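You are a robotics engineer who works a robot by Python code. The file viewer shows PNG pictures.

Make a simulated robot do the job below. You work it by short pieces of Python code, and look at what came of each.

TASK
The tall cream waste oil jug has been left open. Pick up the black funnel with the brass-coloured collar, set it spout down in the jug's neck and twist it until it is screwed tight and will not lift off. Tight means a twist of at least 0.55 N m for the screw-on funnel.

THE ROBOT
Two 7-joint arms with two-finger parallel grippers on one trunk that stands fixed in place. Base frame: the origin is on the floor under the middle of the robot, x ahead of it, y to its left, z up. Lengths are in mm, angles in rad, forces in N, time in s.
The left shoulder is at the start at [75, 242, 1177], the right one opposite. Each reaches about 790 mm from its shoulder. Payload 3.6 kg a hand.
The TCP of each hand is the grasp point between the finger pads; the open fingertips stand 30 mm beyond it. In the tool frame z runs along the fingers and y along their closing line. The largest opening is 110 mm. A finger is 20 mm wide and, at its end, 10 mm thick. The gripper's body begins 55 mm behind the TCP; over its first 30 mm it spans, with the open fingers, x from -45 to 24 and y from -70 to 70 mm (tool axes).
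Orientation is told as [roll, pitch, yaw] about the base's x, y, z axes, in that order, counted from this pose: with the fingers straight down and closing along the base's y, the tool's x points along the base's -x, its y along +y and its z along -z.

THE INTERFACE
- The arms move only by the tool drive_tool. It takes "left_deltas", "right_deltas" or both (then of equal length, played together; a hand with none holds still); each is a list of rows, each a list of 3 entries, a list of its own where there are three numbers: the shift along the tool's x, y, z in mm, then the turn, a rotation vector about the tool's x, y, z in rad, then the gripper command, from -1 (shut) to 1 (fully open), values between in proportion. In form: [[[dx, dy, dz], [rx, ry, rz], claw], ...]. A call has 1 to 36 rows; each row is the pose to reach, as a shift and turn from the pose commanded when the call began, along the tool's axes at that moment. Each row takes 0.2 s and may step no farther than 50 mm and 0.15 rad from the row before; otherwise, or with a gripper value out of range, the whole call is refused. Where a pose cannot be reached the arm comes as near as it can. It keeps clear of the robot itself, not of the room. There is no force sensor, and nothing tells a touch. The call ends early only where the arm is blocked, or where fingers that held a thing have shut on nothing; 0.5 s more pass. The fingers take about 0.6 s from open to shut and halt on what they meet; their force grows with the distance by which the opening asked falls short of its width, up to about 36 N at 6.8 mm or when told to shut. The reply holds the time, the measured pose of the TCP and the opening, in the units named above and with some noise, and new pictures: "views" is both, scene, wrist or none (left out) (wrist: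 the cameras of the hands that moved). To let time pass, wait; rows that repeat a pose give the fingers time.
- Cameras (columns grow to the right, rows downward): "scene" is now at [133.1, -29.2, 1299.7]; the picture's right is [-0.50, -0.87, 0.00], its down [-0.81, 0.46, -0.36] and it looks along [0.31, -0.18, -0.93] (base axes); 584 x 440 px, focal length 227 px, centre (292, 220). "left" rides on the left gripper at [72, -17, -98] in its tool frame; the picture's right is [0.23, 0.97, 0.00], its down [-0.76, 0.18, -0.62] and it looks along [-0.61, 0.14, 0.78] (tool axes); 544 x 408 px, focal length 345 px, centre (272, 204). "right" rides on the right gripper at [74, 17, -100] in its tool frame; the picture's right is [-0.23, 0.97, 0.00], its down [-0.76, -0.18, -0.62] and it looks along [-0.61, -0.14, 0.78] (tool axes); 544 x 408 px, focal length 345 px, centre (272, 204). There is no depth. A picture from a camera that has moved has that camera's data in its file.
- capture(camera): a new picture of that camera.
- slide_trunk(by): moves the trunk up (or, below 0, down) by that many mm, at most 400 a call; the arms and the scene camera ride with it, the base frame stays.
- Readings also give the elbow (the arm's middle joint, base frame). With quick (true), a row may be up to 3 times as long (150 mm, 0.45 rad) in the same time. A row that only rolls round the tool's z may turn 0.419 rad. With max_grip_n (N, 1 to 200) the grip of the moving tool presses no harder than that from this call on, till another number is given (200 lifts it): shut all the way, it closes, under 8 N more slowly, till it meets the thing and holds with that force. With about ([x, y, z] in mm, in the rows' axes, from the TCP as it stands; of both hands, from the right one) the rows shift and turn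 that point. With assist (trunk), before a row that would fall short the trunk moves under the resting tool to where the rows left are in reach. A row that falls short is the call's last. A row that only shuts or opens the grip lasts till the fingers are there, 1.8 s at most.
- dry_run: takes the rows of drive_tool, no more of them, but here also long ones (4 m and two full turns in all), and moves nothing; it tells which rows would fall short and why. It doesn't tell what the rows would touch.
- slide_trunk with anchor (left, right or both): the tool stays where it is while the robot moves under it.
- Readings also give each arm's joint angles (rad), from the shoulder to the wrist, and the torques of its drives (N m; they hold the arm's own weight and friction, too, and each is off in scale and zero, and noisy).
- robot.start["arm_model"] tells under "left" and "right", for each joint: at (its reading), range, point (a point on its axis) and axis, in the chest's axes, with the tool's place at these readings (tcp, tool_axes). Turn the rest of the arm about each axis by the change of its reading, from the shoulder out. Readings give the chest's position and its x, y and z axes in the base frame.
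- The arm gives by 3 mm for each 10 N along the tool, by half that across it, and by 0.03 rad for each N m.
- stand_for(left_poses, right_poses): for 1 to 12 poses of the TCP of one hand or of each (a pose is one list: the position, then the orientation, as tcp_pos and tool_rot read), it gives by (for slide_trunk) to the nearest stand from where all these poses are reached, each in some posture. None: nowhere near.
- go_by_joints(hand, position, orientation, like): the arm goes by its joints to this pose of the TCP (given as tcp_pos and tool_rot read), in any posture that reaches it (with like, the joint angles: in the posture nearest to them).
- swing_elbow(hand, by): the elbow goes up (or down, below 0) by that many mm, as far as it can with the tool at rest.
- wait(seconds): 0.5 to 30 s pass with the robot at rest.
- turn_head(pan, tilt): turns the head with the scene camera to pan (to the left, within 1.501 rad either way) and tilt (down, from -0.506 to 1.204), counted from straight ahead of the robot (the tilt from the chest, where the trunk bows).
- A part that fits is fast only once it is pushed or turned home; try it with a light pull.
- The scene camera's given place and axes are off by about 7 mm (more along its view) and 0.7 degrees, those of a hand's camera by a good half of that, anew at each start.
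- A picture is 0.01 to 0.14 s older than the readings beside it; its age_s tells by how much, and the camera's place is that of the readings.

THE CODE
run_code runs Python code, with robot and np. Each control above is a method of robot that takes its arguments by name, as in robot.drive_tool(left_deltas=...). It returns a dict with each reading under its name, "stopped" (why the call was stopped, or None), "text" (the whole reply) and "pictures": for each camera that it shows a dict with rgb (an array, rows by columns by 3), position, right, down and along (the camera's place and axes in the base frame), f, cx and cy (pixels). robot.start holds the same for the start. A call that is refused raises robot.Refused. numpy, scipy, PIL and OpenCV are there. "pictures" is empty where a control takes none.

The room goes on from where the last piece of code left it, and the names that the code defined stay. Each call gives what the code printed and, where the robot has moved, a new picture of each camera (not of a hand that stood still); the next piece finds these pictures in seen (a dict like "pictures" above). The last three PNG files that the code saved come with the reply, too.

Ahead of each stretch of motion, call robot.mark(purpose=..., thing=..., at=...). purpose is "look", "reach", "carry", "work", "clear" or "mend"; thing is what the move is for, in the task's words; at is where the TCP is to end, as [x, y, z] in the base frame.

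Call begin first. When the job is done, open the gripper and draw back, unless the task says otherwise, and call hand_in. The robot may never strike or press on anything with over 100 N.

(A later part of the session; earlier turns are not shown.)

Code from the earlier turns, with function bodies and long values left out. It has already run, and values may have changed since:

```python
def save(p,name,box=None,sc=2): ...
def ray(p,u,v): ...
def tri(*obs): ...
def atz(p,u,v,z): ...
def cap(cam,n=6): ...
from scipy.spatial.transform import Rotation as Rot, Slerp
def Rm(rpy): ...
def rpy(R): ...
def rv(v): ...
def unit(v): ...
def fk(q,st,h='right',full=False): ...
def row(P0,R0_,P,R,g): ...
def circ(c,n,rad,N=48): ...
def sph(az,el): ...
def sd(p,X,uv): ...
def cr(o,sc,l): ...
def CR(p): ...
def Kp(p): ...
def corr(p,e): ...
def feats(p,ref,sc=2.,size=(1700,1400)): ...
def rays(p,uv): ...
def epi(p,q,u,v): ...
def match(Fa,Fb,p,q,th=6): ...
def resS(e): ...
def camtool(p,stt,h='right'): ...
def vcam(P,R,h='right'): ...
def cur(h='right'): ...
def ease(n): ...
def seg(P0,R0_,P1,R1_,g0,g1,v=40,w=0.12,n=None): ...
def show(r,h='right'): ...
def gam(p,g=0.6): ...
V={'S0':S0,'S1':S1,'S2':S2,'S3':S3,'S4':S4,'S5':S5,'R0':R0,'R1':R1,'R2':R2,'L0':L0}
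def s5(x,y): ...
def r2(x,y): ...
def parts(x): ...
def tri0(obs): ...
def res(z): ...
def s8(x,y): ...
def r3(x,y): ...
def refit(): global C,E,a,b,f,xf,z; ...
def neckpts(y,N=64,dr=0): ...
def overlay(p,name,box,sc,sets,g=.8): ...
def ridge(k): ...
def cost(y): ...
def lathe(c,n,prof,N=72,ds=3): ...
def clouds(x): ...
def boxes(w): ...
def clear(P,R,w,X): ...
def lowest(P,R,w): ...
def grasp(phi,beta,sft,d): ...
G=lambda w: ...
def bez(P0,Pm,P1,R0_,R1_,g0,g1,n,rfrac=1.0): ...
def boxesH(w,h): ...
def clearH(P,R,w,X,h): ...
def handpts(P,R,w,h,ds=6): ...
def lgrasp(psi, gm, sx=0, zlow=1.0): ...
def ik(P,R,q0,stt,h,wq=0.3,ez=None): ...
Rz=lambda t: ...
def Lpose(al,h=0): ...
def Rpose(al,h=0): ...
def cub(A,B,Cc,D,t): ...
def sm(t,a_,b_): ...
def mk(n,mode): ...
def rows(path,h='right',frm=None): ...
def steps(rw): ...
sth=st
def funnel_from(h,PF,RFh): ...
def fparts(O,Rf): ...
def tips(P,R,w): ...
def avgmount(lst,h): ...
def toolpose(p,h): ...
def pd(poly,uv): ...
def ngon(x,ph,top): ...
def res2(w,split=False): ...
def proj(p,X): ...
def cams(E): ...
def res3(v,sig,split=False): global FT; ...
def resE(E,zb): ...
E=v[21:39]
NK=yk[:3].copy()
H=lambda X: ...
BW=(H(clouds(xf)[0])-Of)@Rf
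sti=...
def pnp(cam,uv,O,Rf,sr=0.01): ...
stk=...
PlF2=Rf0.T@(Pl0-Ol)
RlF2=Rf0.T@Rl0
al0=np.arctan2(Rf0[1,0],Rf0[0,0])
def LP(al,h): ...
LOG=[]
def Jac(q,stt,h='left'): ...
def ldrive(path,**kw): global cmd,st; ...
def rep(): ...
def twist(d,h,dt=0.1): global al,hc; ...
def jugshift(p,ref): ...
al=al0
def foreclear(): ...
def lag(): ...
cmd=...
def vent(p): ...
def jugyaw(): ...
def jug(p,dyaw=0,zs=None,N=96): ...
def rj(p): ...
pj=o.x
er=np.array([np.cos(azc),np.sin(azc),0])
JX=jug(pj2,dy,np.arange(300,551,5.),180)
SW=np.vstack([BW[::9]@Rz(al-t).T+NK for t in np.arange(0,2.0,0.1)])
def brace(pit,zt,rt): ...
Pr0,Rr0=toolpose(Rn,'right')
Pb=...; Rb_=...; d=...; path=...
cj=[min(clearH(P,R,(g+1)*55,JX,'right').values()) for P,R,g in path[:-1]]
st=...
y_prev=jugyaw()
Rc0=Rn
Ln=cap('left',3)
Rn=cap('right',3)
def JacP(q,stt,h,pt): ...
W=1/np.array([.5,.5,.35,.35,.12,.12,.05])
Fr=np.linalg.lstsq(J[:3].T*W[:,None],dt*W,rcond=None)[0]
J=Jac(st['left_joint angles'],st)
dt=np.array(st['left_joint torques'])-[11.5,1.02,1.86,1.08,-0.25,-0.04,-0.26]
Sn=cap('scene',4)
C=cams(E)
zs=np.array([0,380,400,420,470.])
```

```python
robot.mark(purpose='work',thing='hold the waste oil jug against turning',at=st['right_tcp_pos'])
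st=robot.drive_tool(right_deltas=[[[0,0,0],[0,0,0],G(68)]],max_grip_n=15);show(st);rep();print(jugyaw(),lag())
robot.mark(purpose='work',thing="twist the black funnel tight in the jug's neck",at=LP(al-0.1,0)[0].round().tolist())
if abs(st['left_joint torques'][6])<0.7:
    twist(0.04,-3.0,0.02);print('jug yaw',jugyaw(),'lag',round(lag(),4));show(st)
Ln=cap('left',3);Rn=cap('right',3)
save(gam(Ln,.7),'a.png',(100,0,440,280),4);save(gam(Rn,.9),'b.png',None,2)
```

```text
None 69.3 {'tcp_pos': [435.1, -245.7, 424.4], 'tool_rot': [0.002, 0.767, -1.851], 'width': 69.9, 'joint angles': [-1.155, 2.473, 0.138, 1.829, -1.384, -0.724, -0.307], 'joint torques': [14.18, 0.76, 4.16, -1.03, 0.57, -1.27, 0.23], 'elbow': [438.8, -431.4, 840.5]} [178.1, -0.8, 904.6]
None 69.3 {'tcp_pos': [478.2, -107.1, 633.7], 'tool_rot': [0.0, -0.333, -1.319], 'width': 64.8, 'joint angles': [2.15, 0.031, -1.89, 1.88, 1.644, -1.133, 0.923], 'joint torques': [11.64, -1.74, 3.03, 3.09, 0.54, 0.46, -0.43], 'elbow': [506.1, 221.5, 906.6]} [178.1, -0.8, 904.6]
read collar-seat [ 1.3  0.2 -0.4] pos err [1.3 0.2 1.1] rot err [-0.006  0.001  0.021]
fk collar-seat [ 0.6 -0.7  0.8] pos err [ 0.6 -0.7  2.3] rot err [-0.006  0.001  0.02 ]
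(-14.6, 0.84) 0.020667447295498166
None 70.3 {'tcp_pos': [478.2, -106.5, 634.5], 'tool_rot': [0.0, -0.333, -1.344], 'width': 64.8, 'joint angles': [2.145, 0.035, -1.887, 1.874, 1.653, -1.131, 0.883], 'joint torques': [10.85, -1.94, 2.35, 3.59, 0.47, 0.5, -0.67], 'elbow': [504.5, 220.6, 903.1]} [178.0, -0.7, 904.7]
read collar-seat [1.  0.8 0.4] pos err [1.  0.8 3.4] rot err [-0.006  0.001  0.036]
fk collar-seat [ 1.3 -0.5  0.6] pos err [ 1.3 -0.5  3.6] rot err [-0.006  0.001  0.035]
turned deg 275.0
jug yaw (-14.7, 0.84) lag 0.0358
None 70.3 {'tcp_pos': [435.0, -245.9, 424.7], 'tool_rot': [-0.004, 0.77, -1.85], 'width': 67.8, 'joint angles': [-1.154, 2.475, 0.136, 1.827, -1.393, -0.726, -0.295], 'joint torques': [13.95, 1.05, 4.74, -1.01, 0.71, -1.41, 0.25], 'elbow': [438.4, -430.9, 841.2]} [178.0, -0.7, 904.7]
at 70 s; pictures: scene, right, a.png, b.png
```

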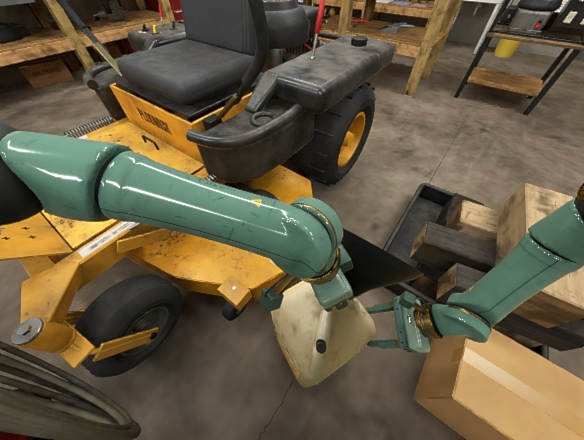

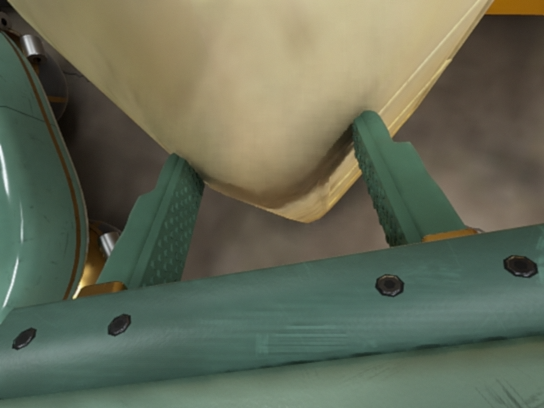

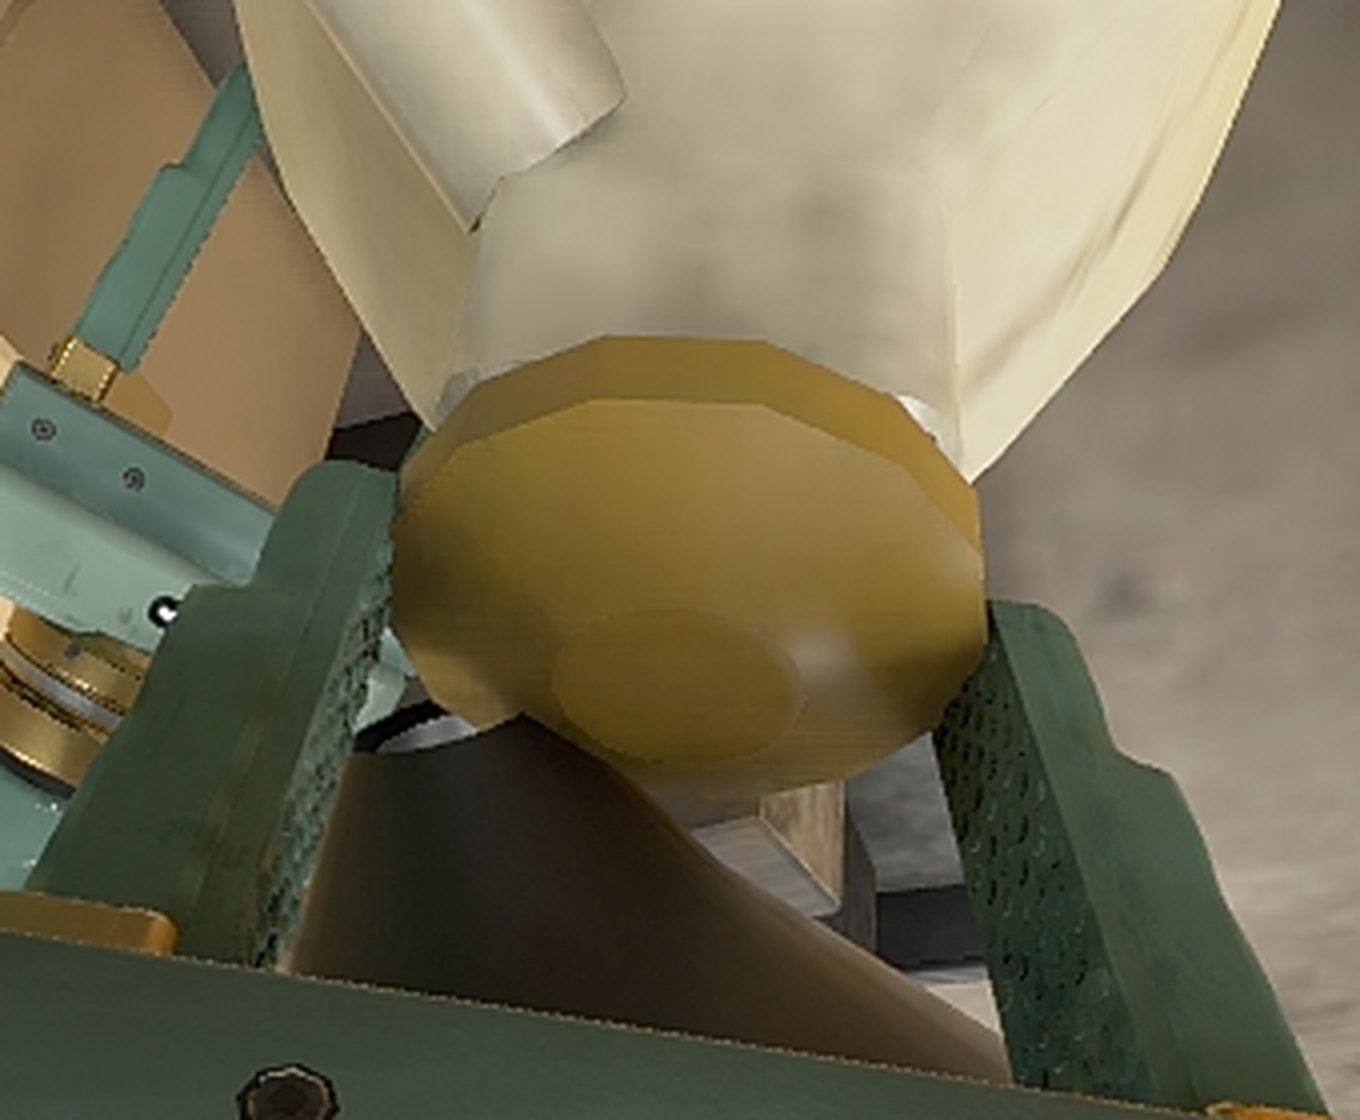

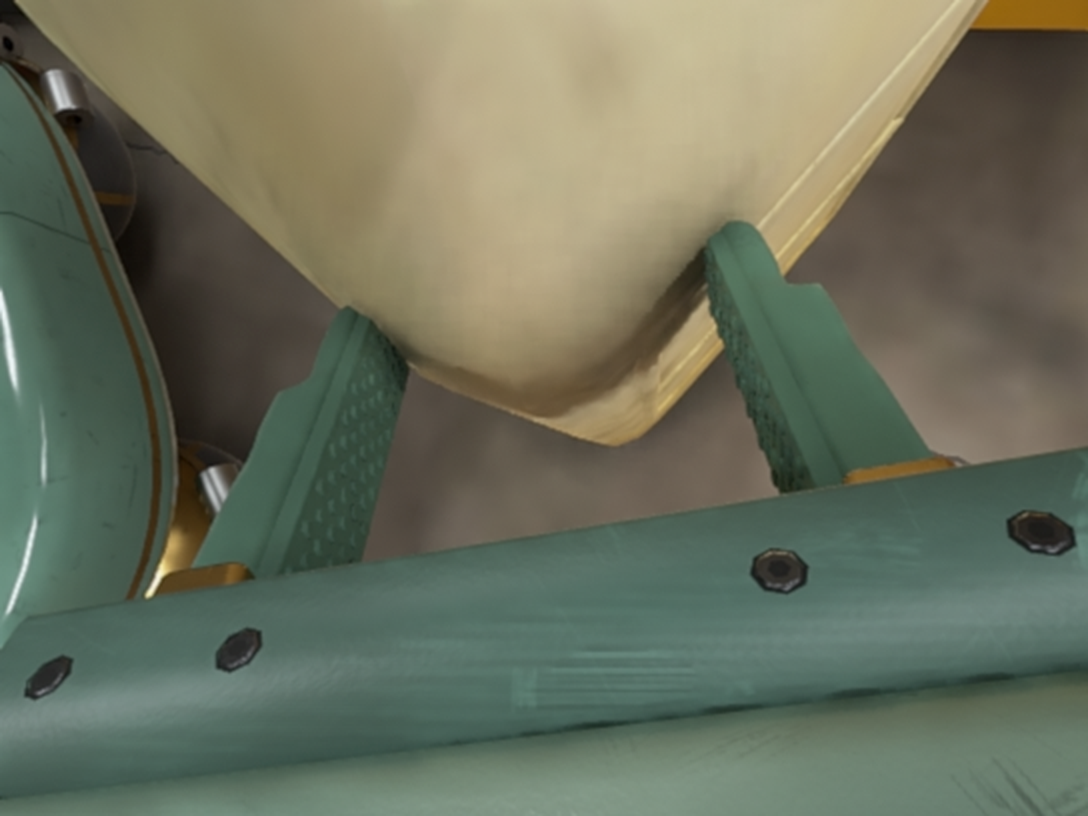

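```python
twist(0.04,-3.0,0.02);print('jug yaw',jugyaw(),'lag',round(lag(),4));show(st)
print('twist N m',(-st['left_joint torques'][6]-0.065)/0.945)
Ln=cap('left',3);Rn=cap('right',3)
save(gam(Ln,.7),'a.png',(100,0,440,280),4);save(gam(Rn,.9),'b.png',None,2)
```

```text
None 71.0 {'tcp_pos': [479.9, -106.6, 634.4], 'tool_rot': [0.0, -0.334, -1.385], 'width': 64.8, 'joint angles': [2.14, 0.042, -1.881, 1.868, 1.667, -1.129, 0.824], 'joint torques': [10.38, -1.75, 2.82, 3.86, -0.07, 0.52, -0.73], 'elbow': [508.3, 225.0, 905.4]} [178.0, -0.6, 904.6]
read collar-seat [2.4 0.6 0.3] pos err [2.4 0.6 3.3] rot err [-0.007  0.001  0.035]
fk collar-seat [ 2.3 -0.1  1.1] pos err [ 2.3 -0.1  4.1] rot err [-0.007 -0.001  0.037]
turned deg 277.3
jug yaw (-15.0, 0.81) lag 0.036
None 71.0 {'tcp_pos': [435.1, -245.8, 424.7], 'tool_rot': [-0.003, 0.77, -1.85], 'width': 67.8, 'joint angles': [-1.154, 2.475, 0.136, 1.827, -1.393, -0.726, -0.295], 'joint torques': [13.66, 0.63, 4.76, -1.02, 0.74, -1.41, 0.2], 'elbow': [438.4, -430.9, 841.2]} [178.0, -0.6, 904.6]
twist N m 0.7037037037037038
at 71 s; pictures: scene, a.png, b.png
```

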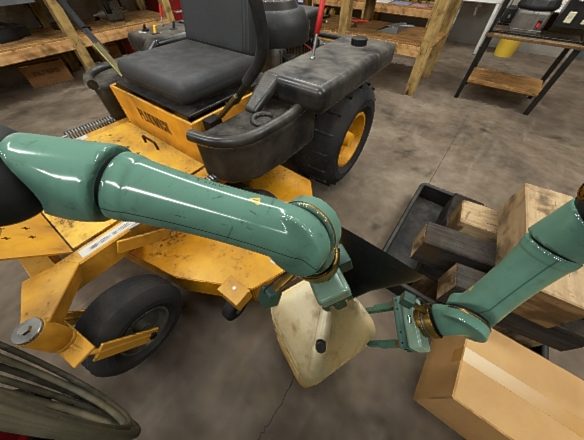

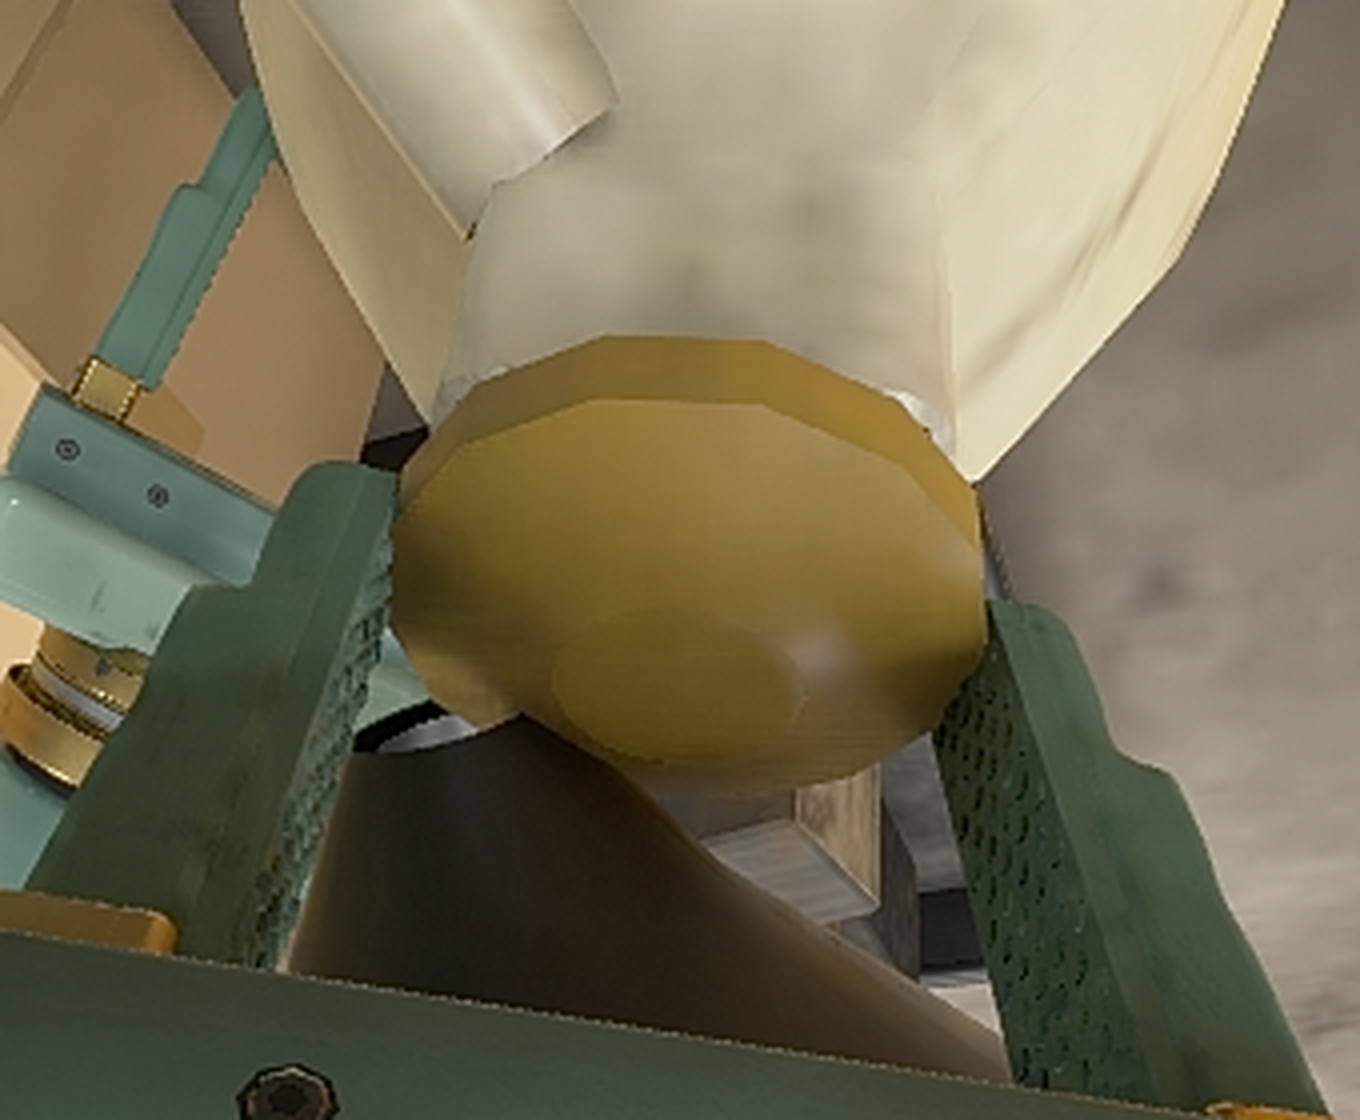

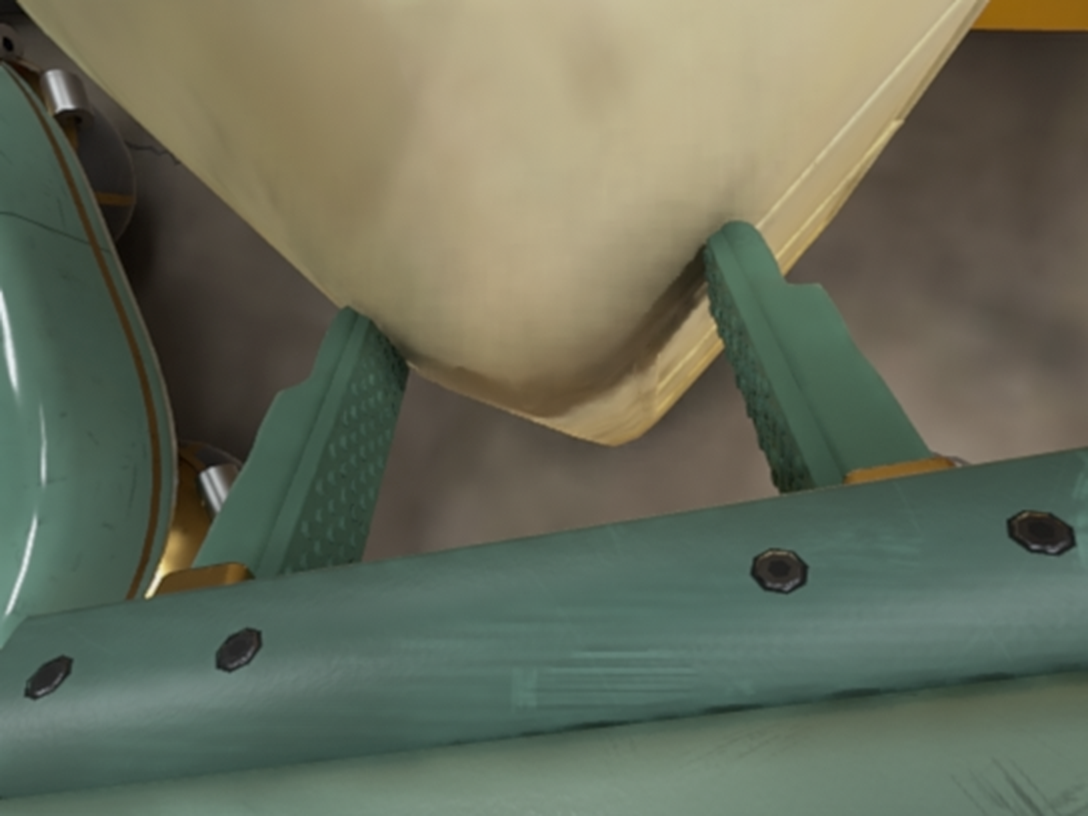

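```python
for i in range(3):
    twist(0.06,-2.5,0.03);y_=jugyaw();tq=(-st['left_joint torques'][6]-0.065)/0.945;print('jug yaw',y_,'lag',round(lag(),4),'twist N m',round(tq,2));show(st)
    if st['stopped'] or tq>0.83 or lag()>0.047 or y_[0]<-17:break
Ln=cap('left',3);Rn=cap('right',3)
save(gam(Ln,.7),'a.png',(100,0,440,280),4);save(gam(Rn,.9),'b.png',None,2)
```

```text
None 71.6 {'tcp_pos': [480.0, -105.6, 633.4], 'tool_rot': [-0.001, -0.334, -1.441], 'width': 64.8, 'joint angles': [2.129, 0.049, -1.874, 1.855, 1.691, -1.127, 0.735], 'joint torques': [9.83, -2.15, 2.51, 4.47, 0.94, 0.56, -0.8], 'elbow': [506.4, 229.7, 901.5]} [178.1, -0.7, 904.6]
read collar-seat [ 2.   1.5 -0.7] pos err [2.  1.5 1.8] rot err [-0.007  0.002  0.039]
fk collar-seat [2.8 0.1 0.1] pos err [2.8 0.1 2.6] rot err [-0.006  0.001  0.04 ]
turned deg 280.7
jug yaw (-15.9, 0.81) lag 0.0392 twist N m 0.78
None 71.6 {'tcp_pos': [435.3, -245.8, 424.6], 'tool_rot': [-0.003, 0.77, -1.85], 'width': 67.8, 'joint angles': [-1.154, 2.475, 0.136, 1.826, -1.393, -0.726, -0.297], 'joint torques': [13.62, -0.1, 4.81, -0.99, 0.75, -1.38, 0.19], 'elbow': [438.4, -430.9, 841.2]} [178.1, -0.7, 904.6]
None 72.3 {'tcp_pos': [480.5, -105.5, 633.4], 'tool_rot': [0.001, -0.334, -1.495], 'width': 64.8, 'joint angles': [2.121, 0.054, -1.866, 1.845, 1.714, -1.129, 0.656], 'joint torques': [9.77, -2.22, 2.59, 4.63, 0.87, 0.23, -0.74], 'elbow': [509.3, 230.8, 897.5]} [178.2, -0.8, 904.6]
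read collar-seat [ 2.   1.5 -0.7] pos err [2.  1.5 1.8] rot err [-0.006  0.001  0.045]
fk collar-seat [2.8 0.  0.2] pos err [2.8 0.  2.7] rot err [-0.005  0.001  0.045]
turned deg 284.2
jug yaw (-15.9, 0.8) lag 0.0454 twist N m 0.71
None 72.3 {'tcp_pos': [435.2, -245.8, 424.6], 'tool_rot': [-0.003, 0.77, -1.85], 'width': 67.8, 'joint angles': [-1.154, 2.475, 0.136, 1.827, -1.393, -0.726, -0.297], 'joint torques': [13.92, 0.34, 4.65, -0.95, 0.66, -1.38, 0.24], 'elbow': [438.4, -430.9, 841.2]} [178.2, -0.8, 904.6]
None 73.0 {'tcp_pos': [481.9, -105.3, 634.4], 'tool_rot': [0.0, -0.334, -1.554], 'width': 64.8, 'joint angles': [2.11, 0.061, -1.855, 1.833, 1.742, -1.133, 0.567], 'joint torques': [9.67, -4.22, 2.94, 5.48, 0.8, 0.7, -0.79], 'elbow': [507.9, 231.7, 895.2]} [178.1, -0.6, 904.6]
read collar-seat [2.9 1.6 0.3] pos err [2.9 1.6 2.8] rot err [-0.006  0.002  0.046]
fk collar-seat [2.6 0.4 0.5] pos err [2.6 0.4 3. ] rot err [-0.006  0.003  0.046]
turned deg 287.6
jug yaw (-17.0, 0.8) lag 0.0461 twist N m 0.77
None 73.0 {'tcp_pos': [435.0, -245.7, 424.6], 'tool_rot': [-0.004, 0.77, -1.85], 'width': 68.0, 'joint angles': [-1.154, 2.475, 0.136, 1.827, -1.393, -0.726, -0.297], 'joint torques': [14.19, 0.46, 4.8, -1.4, 0.69, -1.47, 0.28], 'elbow': [438.4, -430.9, 841.2]} [178.1, -0.6, 904.6]
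at 73 s; pictures: scene, left, a.png, b.png
```

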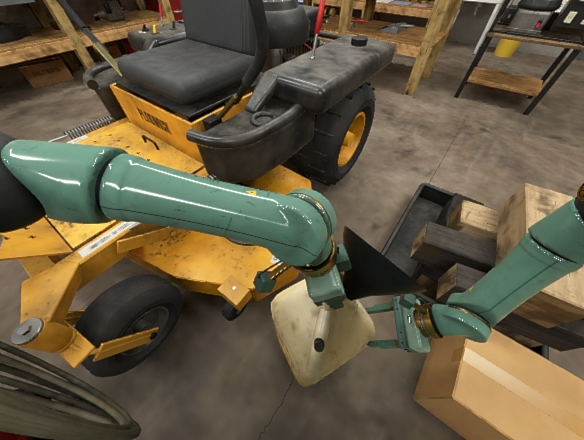

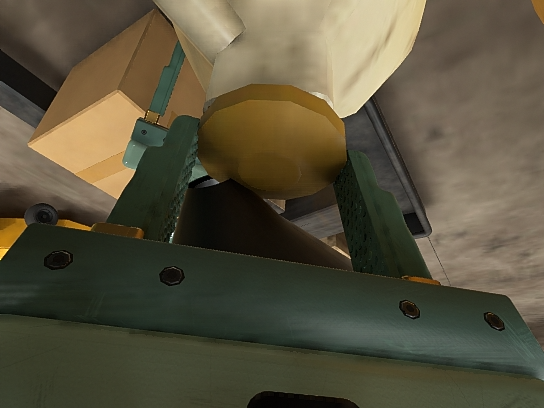

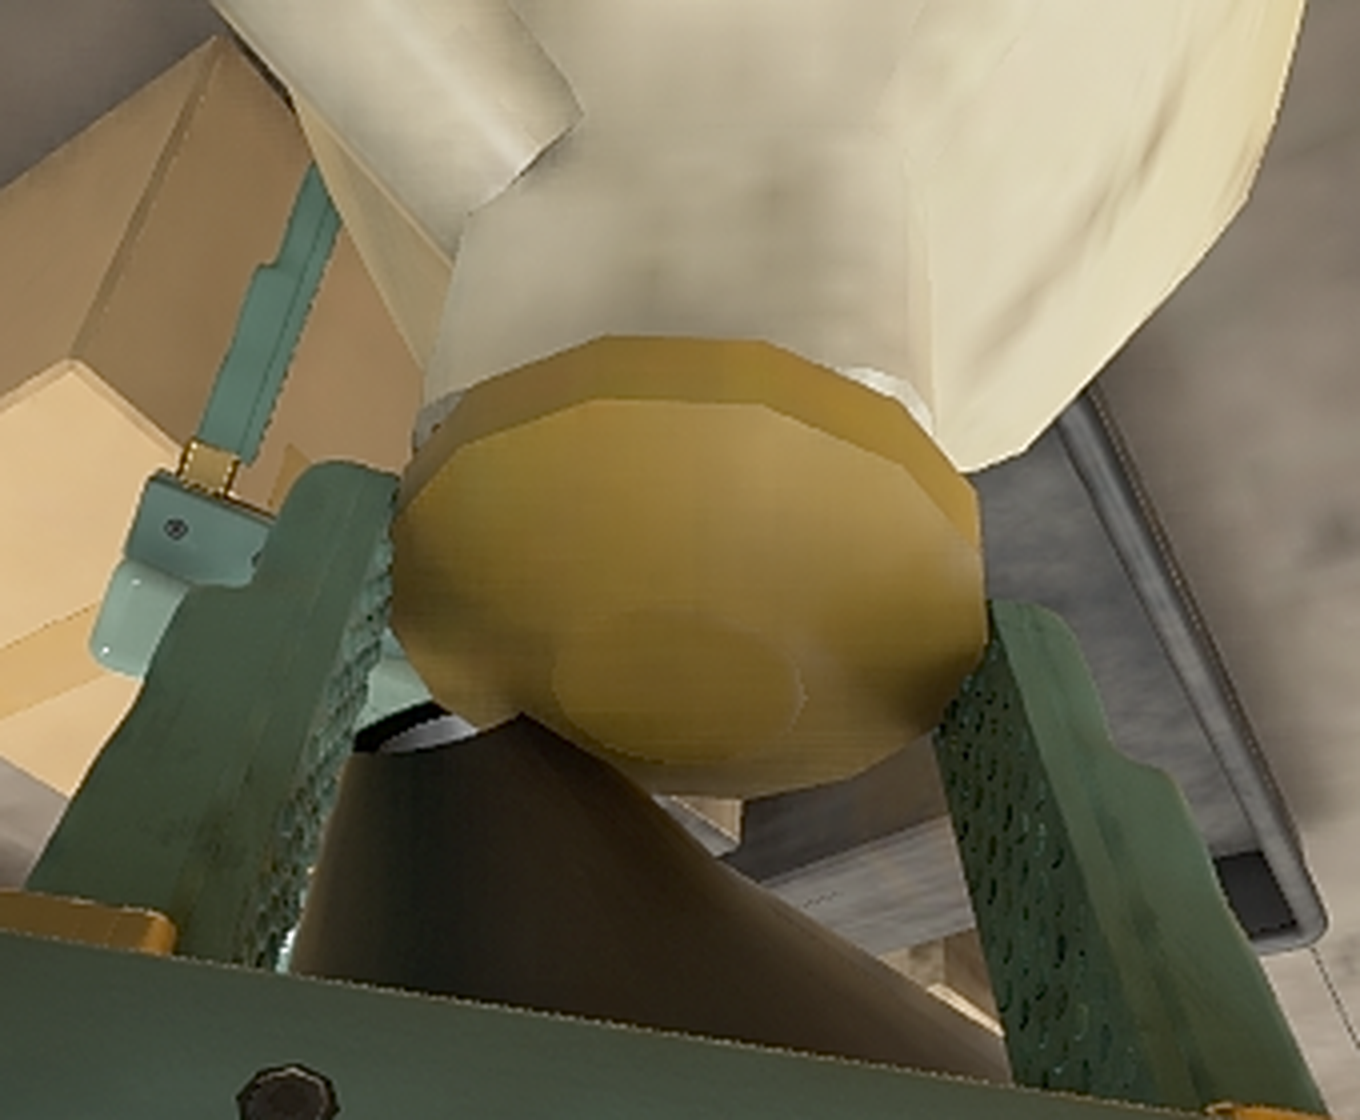

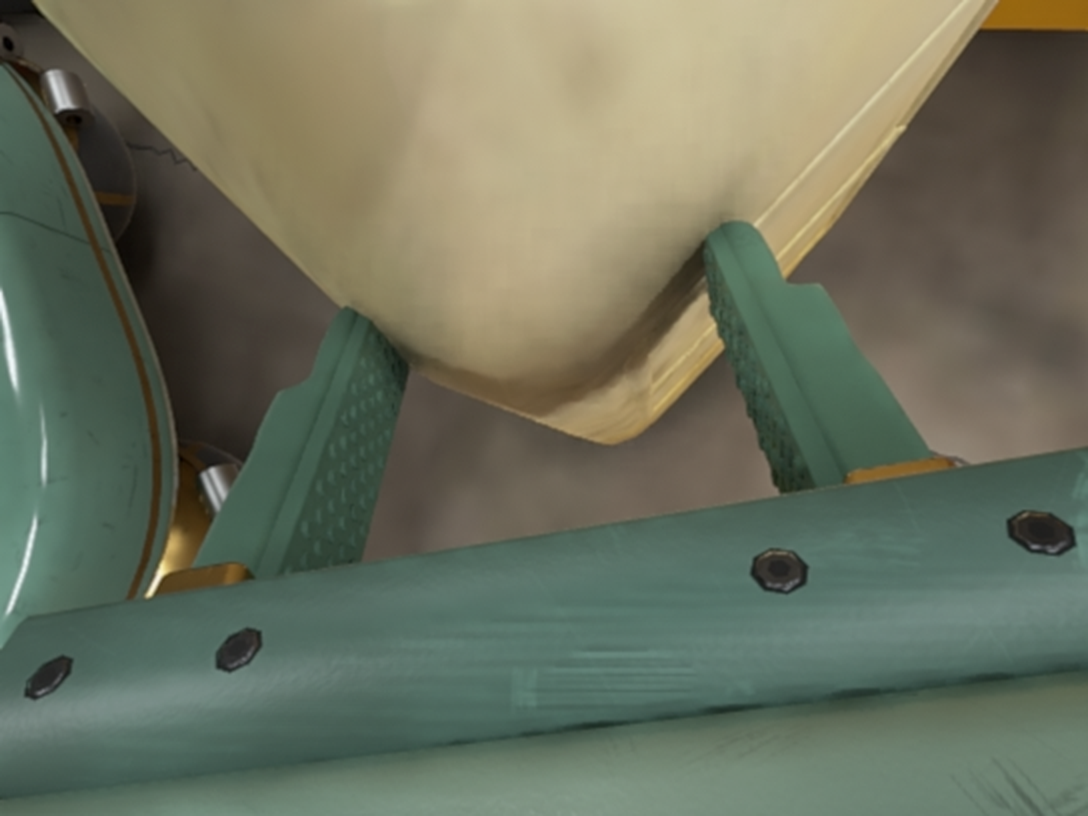

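```python
def chest(pitch):return {'chest axes':[[np.cos(pitch),0,-np.sin(pitch)],[0,1,0],[np.sin(pitch),0,np.cos(pitch)]],'chest position':[0,0,0]}
p0,p1,p2=np.arcsin([.1541,.2958,.4922])
FREE={'left':[(p0,[1.295,0.942,-1.403,1.487,1.826,-1.637,1.038],[14.36,3.4,3.1,2.2,0.05,-0.08,-0.06]),(p1,[1.656,1.147,-1.342,1.841,2.15,-1.99,1.339],[11.78,1.79,3.69,0.86,-0.04,0.02,-0.1]),
(p1,[2.344,1.079,-2.222,1.84,2.178,-1.545,1.122],[11.65,-3.19,3.03,-0.44,0.22,-0.11,-0.12]),(p2,[2.953,1.218,-2.133,2.016,2.646,-2.093,1.452],[9.24,-6.15,2.94,-1.56,0.11,-0.04,-0.07]),
(p2,sth['left_joint angles'],sth['left_joint torques']),(p2,sti['left_joint angles'],sti['left_joint torques']),(p2,stk['left_joint angles'],stk['left_joint torques']),(p2,LOG[0][0]['left_joint angles'],LOG[0][0]['left_joint torques']),
(p2,[2.484,-0.408,-1.991,1.655,2.126,-1.463,2.833],[10.95,4.83,2.46,-2.12,-0.44,-0.36,-0.08])]}
def Yg(q,stt,h):
    def zz(q):
        P,R,pts=fk(q,stt,h,True);return np.array([pts[3][2],pts[5][2],P[2]])
    q=np.array(q,float);return np.array([(zz(q+1e-5*np.eye(7)[i])-zz(q))/1e-5 for i in range(7)])*9.81/1000
A=np.vstack([np.c_[Yg(q,chest(p),'left'),np.eye(7)]*W[:,None] for p,q,t in FREE['left']]);B=np.concatenate([np.array(t)*W for p,q,t in FREE['left']])
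thg=np.linalg.lstsq(A,B,rcond=None)[0];print(thg,((A@thg-B).reshape(-1,7)/W).std(0))
for stt,c_ in LOG:
    q=stt['left_joint angles'];dt=np.array(stt['left_joint torques'])-np.c_[Yg(q,stt,'left'),np.eye(7)]@thg;J=Jac(q,stt)
    w_=np.linalg.lstsq(np.vstack([J.T*W[:,None],np.diag([0,0,0,4,4,0])]),np.r_[dt*W,np.zeros(6)],rcond=None)[0]
    P,R=fk(q,stt,'left');Rf_=R@RlF2.T;ang=np.degrees(al0-np.arctan2(Rf_[1,0],Rf_[0,0]))%360
    print(round(ang,1),w_.round(2),((P-Rf_@PlF2)-(c_[0]-c_[1]@RlF2.T@PlF2)).round(1),Rot.from_matrix(R@c_[1].T).as_rotvec().round(3))
J=JacP(st['right_joint angles'],st,'right',np.array([10,-34,30]))
for t in ([9.65,0.01,1.21,0.82,-0.28,-0.52,0.09],[11.93,0.19,1.9,0.06,0.11,-0.8,0.19],[13.9,0.3,4.75,-1.1,0.7,-1.41,0.24]):
    dt=np.array(t)-Yg(st['right_joint angles'],st,'right')@thg[:3]-[0,0,0,0,0,0,.06]
    print('right',np.linalg.lstsq(np.vstack([J.T*W[:,None],np.diag([0,0,0,3,3,3])]),np.r_[dt*W,np.zeros(6)],rcond=None)[0].round(2))
P,R=fk(st['left_joint angles'],st,'left');Rf_=R@RlF2.T;X=BW@Rf_.T+NK+[4,0,0]
print(clearH(*cur('right'),68,X,'right'))
```

```text
[ 2.397  1.667  0.657 -0.184  0.47  -4.024  0.764  0.039 -0.055 -0.073] [0.495 0.412 0.301 0.349 0.111 0.057 0.023]
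360.0 [-0.44  1.22  1.7  -0.17 -0.15  0.08] [-1.8  0.4  0.3] [0.002 0.003 0.001]
360.0 [ -0.38  -2.36 -10.42  -0.17  -0.14   0.01] [-3.2 -0.7  4.4] [-0.003  0.006  0.   ]
11.0 [ 0.68  0.44 -7.18 -0.02  0.04 -0.12] [-1.6 -0.3  2.9] [-0.003  0.004  0.007]
25.3 [ 0.5  -1.02 -6.76  0.02 -0.06 -0.13] [-1.4 -0.3  2.8] [-0.001  0.006  0.009]
39.5 [-0.28 -1.4  -5.25 -0.08 -0.18 -0.08] [-1.2 -0.1  2.2] [0.001 0.005 0.01 ]
53.9 [ 1.26  1.32 -4.26 -0.2  -0.05 -0.06] [-1.1 -0.2  2.9] [0.001 0.005 0.01 ]
68.6 [ 2.57 -0.04 -6.71 -0.04  0.1  -0.02] [-2.6 -0.7  2.3] [0.002 0.006 0.002]
82.6 [ 1.5  -0.74 -5.77 -0.05 -0.14 -0.12] [-1.6 -0.2  2.2] [0.003 0.001 0.008]
97.3 [ 1.17 -0.25 -5.64 -0.12 -0.16 -0.09] [-2.3 -0.2  1.8] [0.003 0.002 0.002]
111.4 [ 0.48  2.11 -4.94 -0.22  0.09 -0.06] [-2.1 -0.2  1.8] [0.004 0.001 0.005]
125.6 [ 1.49  0.41 -6.6  -0.16  0.06 -0.04] [-2.5 -0.2  1.8] [0.003 0.002 0.008]
140.0 [ 1.99  1.59 -5.35 -0.32  0.24 -0.06] [-1.9 -0.   1.9] [ 0.003 -0.002  0.006]
154.3 [ 1.75 -1.05 -5.27 -0.27  0.19 -0.04] [-2.5  0.   1.3] [ 0.003 -0.     0.007]
168.6 [ 1.4   2.34 -3.69 -0.25  0.15 -0.05] [-1.9  0.4  1.3] [ 0.002 -0.001  0.007]
171.1 [ 0.1  -1.76  0.29  0.09 -0.09 -0.01] [-1.8  1.1 -0. ] [-0.005 -0.001  0.002]
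168.6 [ 1.11 -1.4  -0.78 -0.08 -0.05 -0.03] [-2.5 -0.3  0. ] [-0.002  0.003  0.007]
181.3 [-0.7  -2.11 -4.45  0.14 -0.12 -0.01] [-1.8 -0.1  1.4] [-0.001  0.001  0.005]
194.0 [-0.99 -0.45  0.14  0.13  0.02  0.02] [-2.4  0.   1.2] [-0.001  0.001  0.004]
206.6 [-1.15  0.6  -0.98  0.08 -0.19  0.08] [-1.7 -0.5  1.8] [-0.002  0.     0.004]
219.3 [-0.25  0.68 -0.52  0.12 -0.19  0.02] [-2.6 -1.1  1.4] [-0.002  0.002  0.002]
232.0 [-0.35 -2.15 -2.99 -0.06 -0.22  0.15] [-2.4  0.8  0.9] [-0.001  0.001  0.   ]
244.4 [ 1.34 -1.38 -1.4   0.02  0.11 -0.08] [-2.7  0.3  0.6] [-0.001  0.002  0.004]
253.6 [ 0.78 -1.22 -5.42  0.02 -0.28 -0.1 ] [-2.1  0.8  3.2] [-0.001  0.001  0.014]
263.2 [ 0.09 -0.93 -5.9  -0.19 -0.12 -0.2 ] [-1.8 -0.2  3.3] [-0.004  0.     0.017]
271.5 [-3.93 -0.32 -2.88 -0.04 -0.3  -0.22] [ 0.4 -0.8  2.1] [-0.007  0.002  0.021]
273.0 [-5.09 -0.92 -4.76 -0.02 -0.14 -0.61] [ 1.3 -0.5  3.6] [-0.006  0.001  0.035]
275.2 [-4.74 -2.33 -5.62 -0.18 -0.43 -0.6 ] [ 2.3 -0.1  4.1] [-0.007 -0.001  0.037]
278.5 [-6.75  0.08 -4.35 -0.06 -0.   -0.79] [2.8 0.1 2.6] [-0.006  0.001  0.04 ]
281.6 [-7.12  0.79 -3.83  0.04 -0.21 -0.67] [2.8 0.  2.7] [-0.005  0.001  0.045]
285.0 [-8.88 -2.81 -5.13  0.08 -0.45 -0.65] [2.6 0.4 3. ] [-0.006  0.003  0.046]
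right [ 0.98  0.49 -4.51  0.39  0.18  0.16]
right [ 4.02 -0.18 -1.98  0.19  0.26  0.16]
right [ 9.05  3.61 -4.25  0.17  0.08  0.05]
{'fp': 176.8, 'fm': 193.9, 'fp2': 139.1, 'fm2': 164.4, 'body': 112.4, 'back': 85.9, 'cam': 28.9}
at 73 s; pictures: none, as the robot has not moved
```

```python
Lt=Ln
robot.mark(purpose='work',thing='light pull on the funnel, to check that it will not lift off',at=LP(al+0.04,4)[0].round().tolist())
path=[(*LP(al+0.02,-1),-1),(*LP(al+0.04,0.5),-1),(*LP(al+0.04,2.5),-1),(*LP(al+0.04,4.0),-1)];al+=0.04;hc=4.0
ldrive(path);print(jugyaw());show(st)
def wrench():
    q=st['left_joint angles'];dt=np.array(st['left_joint torques'])-np.c_[Yg(q,st,'left'),np.eye(7)]@thg;J=Jac(q,st)
    return np.linalg.lstsq(np.vstack([J.T*W[:,None],np.diag([0,0,0,4,4,0])]),np.r_[dt*W,np.zeros(6)],rcond=None)[0].round(2)
print('wrench',wrench())
Ln=cap('left',3);Rn=cap('right',3)
save(np.dstack([gam(Lt,.7)[...,1],gam(Ln,.7)[...,1],gam(Ln,.7)[...,1]]),'a.png',(140,0,440,220),4);save(gam(Rn,.9),'b.png',None,2)
```

```text
None 74.1 {'tcp_pos': [479.0, -106.9, 634.9], 'tool_rot': [0.009, -0.33, -1.546], 'width': 64.8, 'joint angles': [2.121, 0.056, -1.861, 1.845, 1.728, -1.136, 0.602], 'joint torques': [14.09, -2.23, 5.71, 3.56, 0.82, 1.46, -0.22], 'elbow': [506.6, 231.1, 897.6]} [177.6, 0.1, 904.4]
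read collar-seat [0.4 0.2 0.8] pos err [ 0.4  0.2 -3.2] rot err [-0.002 -0.006  0.017]
fk collar-seat [1.1 1.7 1. ] pos err [ 1.1  1.7 -3. ] rot err [-0.001 -0.007  0.018]
(-17.0, 0.8)
None 74.1 {'tcp_pos': [437.3, -244.9, 424.6], 'tool_rot': [-0.003, 0.77, -1.85], 'width': 67.5, 'joint angles': [-1.154, 2.475, 0.138, 1.827, -1.389, -0.724, -0.298], 'joint torques': [12.81, -0.16, 4.27, -0.39, 0.62, -1.27, 0.13], 'elbow': [438.4, -430.9, 841.2]} [177.6, 0.1, 904.4]
wrench [-6.13 -1.8   4.59 -0.05  0.   -0.17]
at 74 s; pictures: scene, a.png, b.png
```

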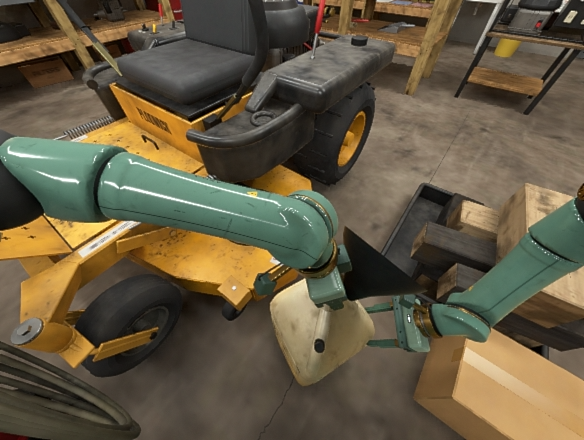

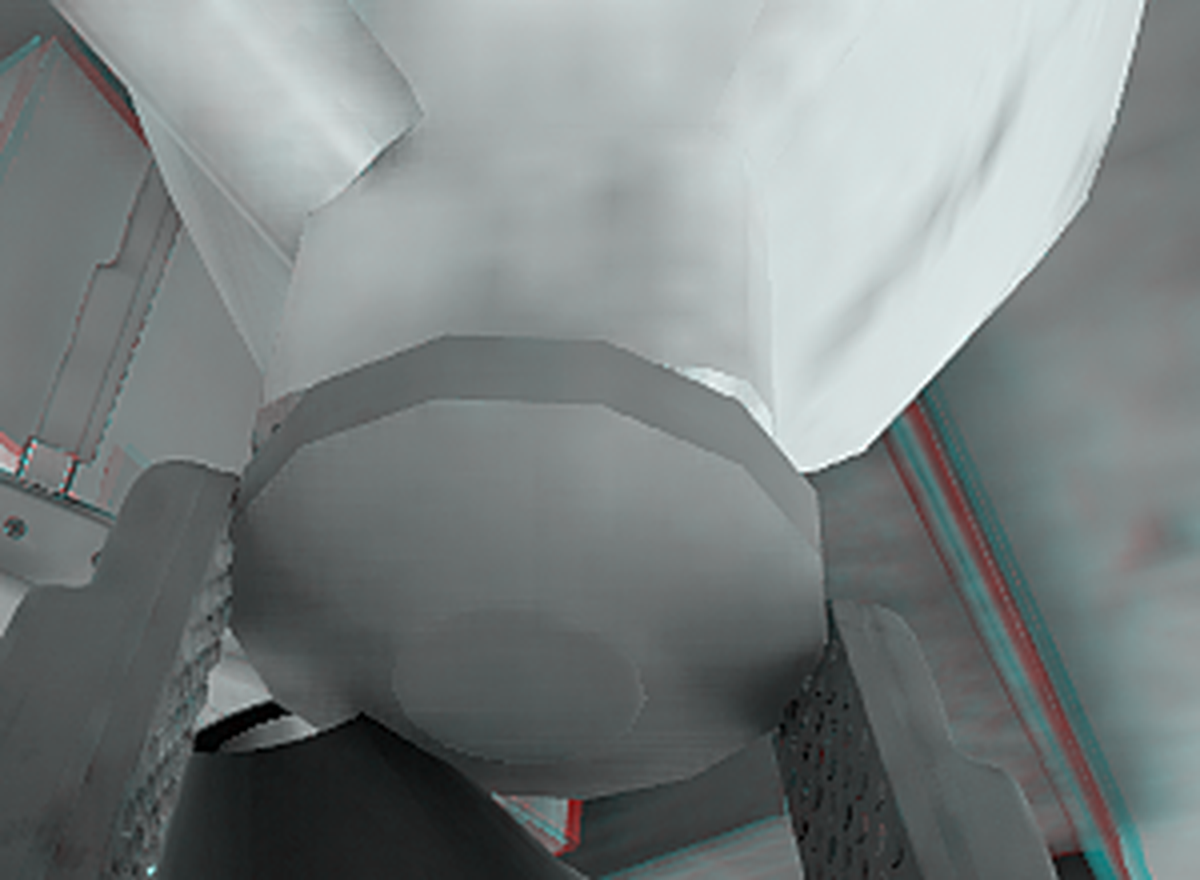

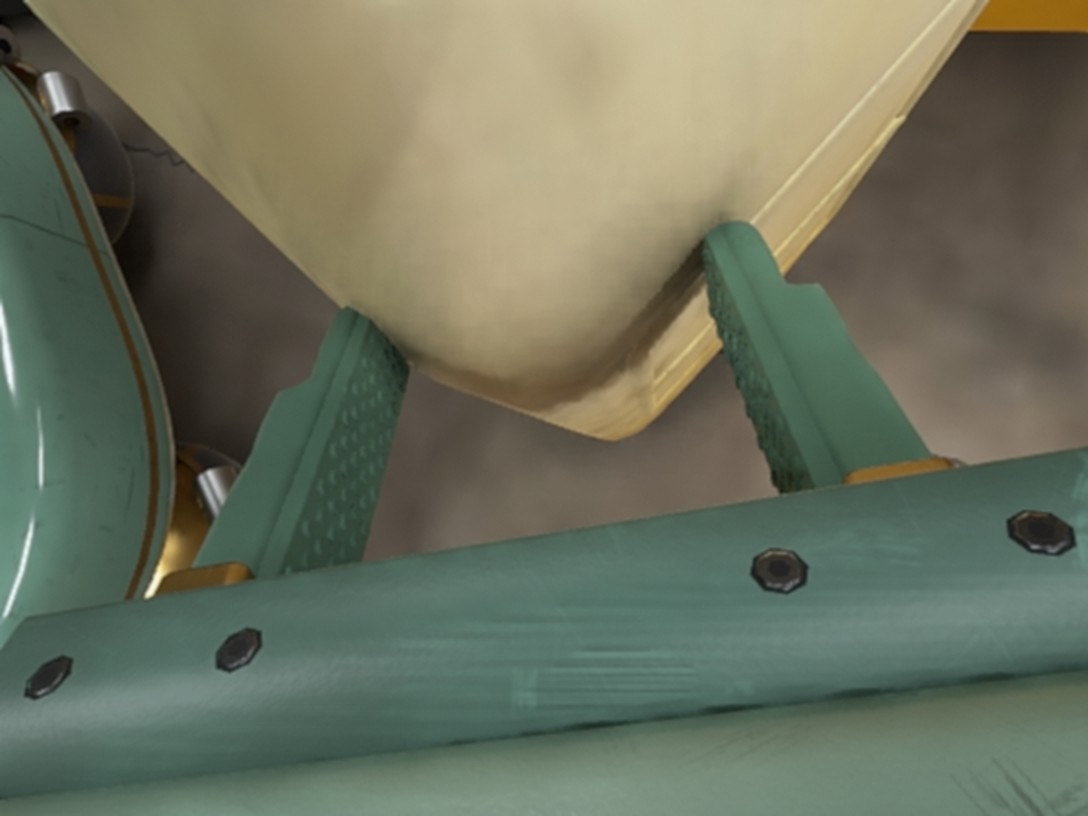

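```python
Pr0,Rr0=cur('right');Pr1=Pr0+er*115+[0,0,30]
pr=[(Pr0,Rr0,G(74)),(Pr0,Rr0,G(88))]+seg(Pr0,Rr0,Pr1,Rr0,G(100),1,n=6)
pl=[(*LP(al+0.003,1.5),-1)]+[(*LP(al+0.006,0.0),-1)]*7
P,R=fk(st['left_joint angles'],st,'left');X=BW@(R@RlF2.T).T+NK+[3,1,0]
print([min(clearH(P_,R_,110,X,'right').values()) for P_,R_,g in pr])
rr=rows(pr,frm=(Pr0,Rr0));rl=rows(pl,frm=cmd)
d=robot.dry_run(right_deltas=rr,left_deltas=rl);print(d['text'])
if 'short' not in d['text']:
    robot.mark(purpose='clear',thing='the waste oil jug',at=Pr1.round().tolist())
    st=robot.drive_tool(right_deltas=rr,left_deltas=rl);cmd=pl[-1][:2];al+=0.006;hc=0;rep();show(st);print(wrench(),jugyaw())
    Sn=cap('scene',3);Rn=cap('right',3);V.update(Sn=Sn,Rn=Rn);C=cams(E)
    overlay(C['Sn'],'a.png',(250,200,450,410),5,[(jug(pj,np.radians(-17),zs),'red')])
    overlay(C['Rn'],'b.png',(0,0,544,300),3,[(jug(pj,np.radians(-17),zs,200),'red')])
```

```text
[27.7, 27.7, 32.1, 43.1, 56.1, 69.9, 84.5, 94.5]
every row is in reach
None 76.1 {'tcp_pos': [478.4, -107.1, 634.9], 'tool_rot': [0.015, -0.327, -1.561], 'width': 64.8, 'joint angles': [2.117, 0.051, -1.861, 1.843, 1.726, -1.138, 0.592], 'joint torques': [12.75, -0.62, 3.37, 2.14, 0.82, 0.86, 0.04], 'elbow': [507.5, 229.5, 897.1]} [178.0, -0.2, 905.2]
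read collar-seat [-0.2  0.1  0.7] pos err [-0.2  0.1  0.7] rot err [ 0.001 -0.012 -0.002]
fk collar-seat [0.5 0.2 1.2] pos err [0.5 0.2 1.2] rot err [ 0.    -0.012 -0.002]
None 76.1 {'tcp_pos': [405.8, -353.4, 453.0], 'tool_rot': [0.005, 0.778, -1.858], 'width': 108.6, 'joint angles': [-1.007, 2.267, -0.11, 1.772, -1.735, -0.887, -0.035], 'joint torques': [8.32, 0.58, -0.4, 0.53, -0.12, -0.55, 0.01], 'elbow': [392.6, -482.8, 874.8]} [178.0, -0.2, 905.2]
[-3.57 -0.32 -0.9  -0.05  0.19  0.06] (-16.5, 0.79)
at 76 s; pictures: scene, right, a.png, b.png
```

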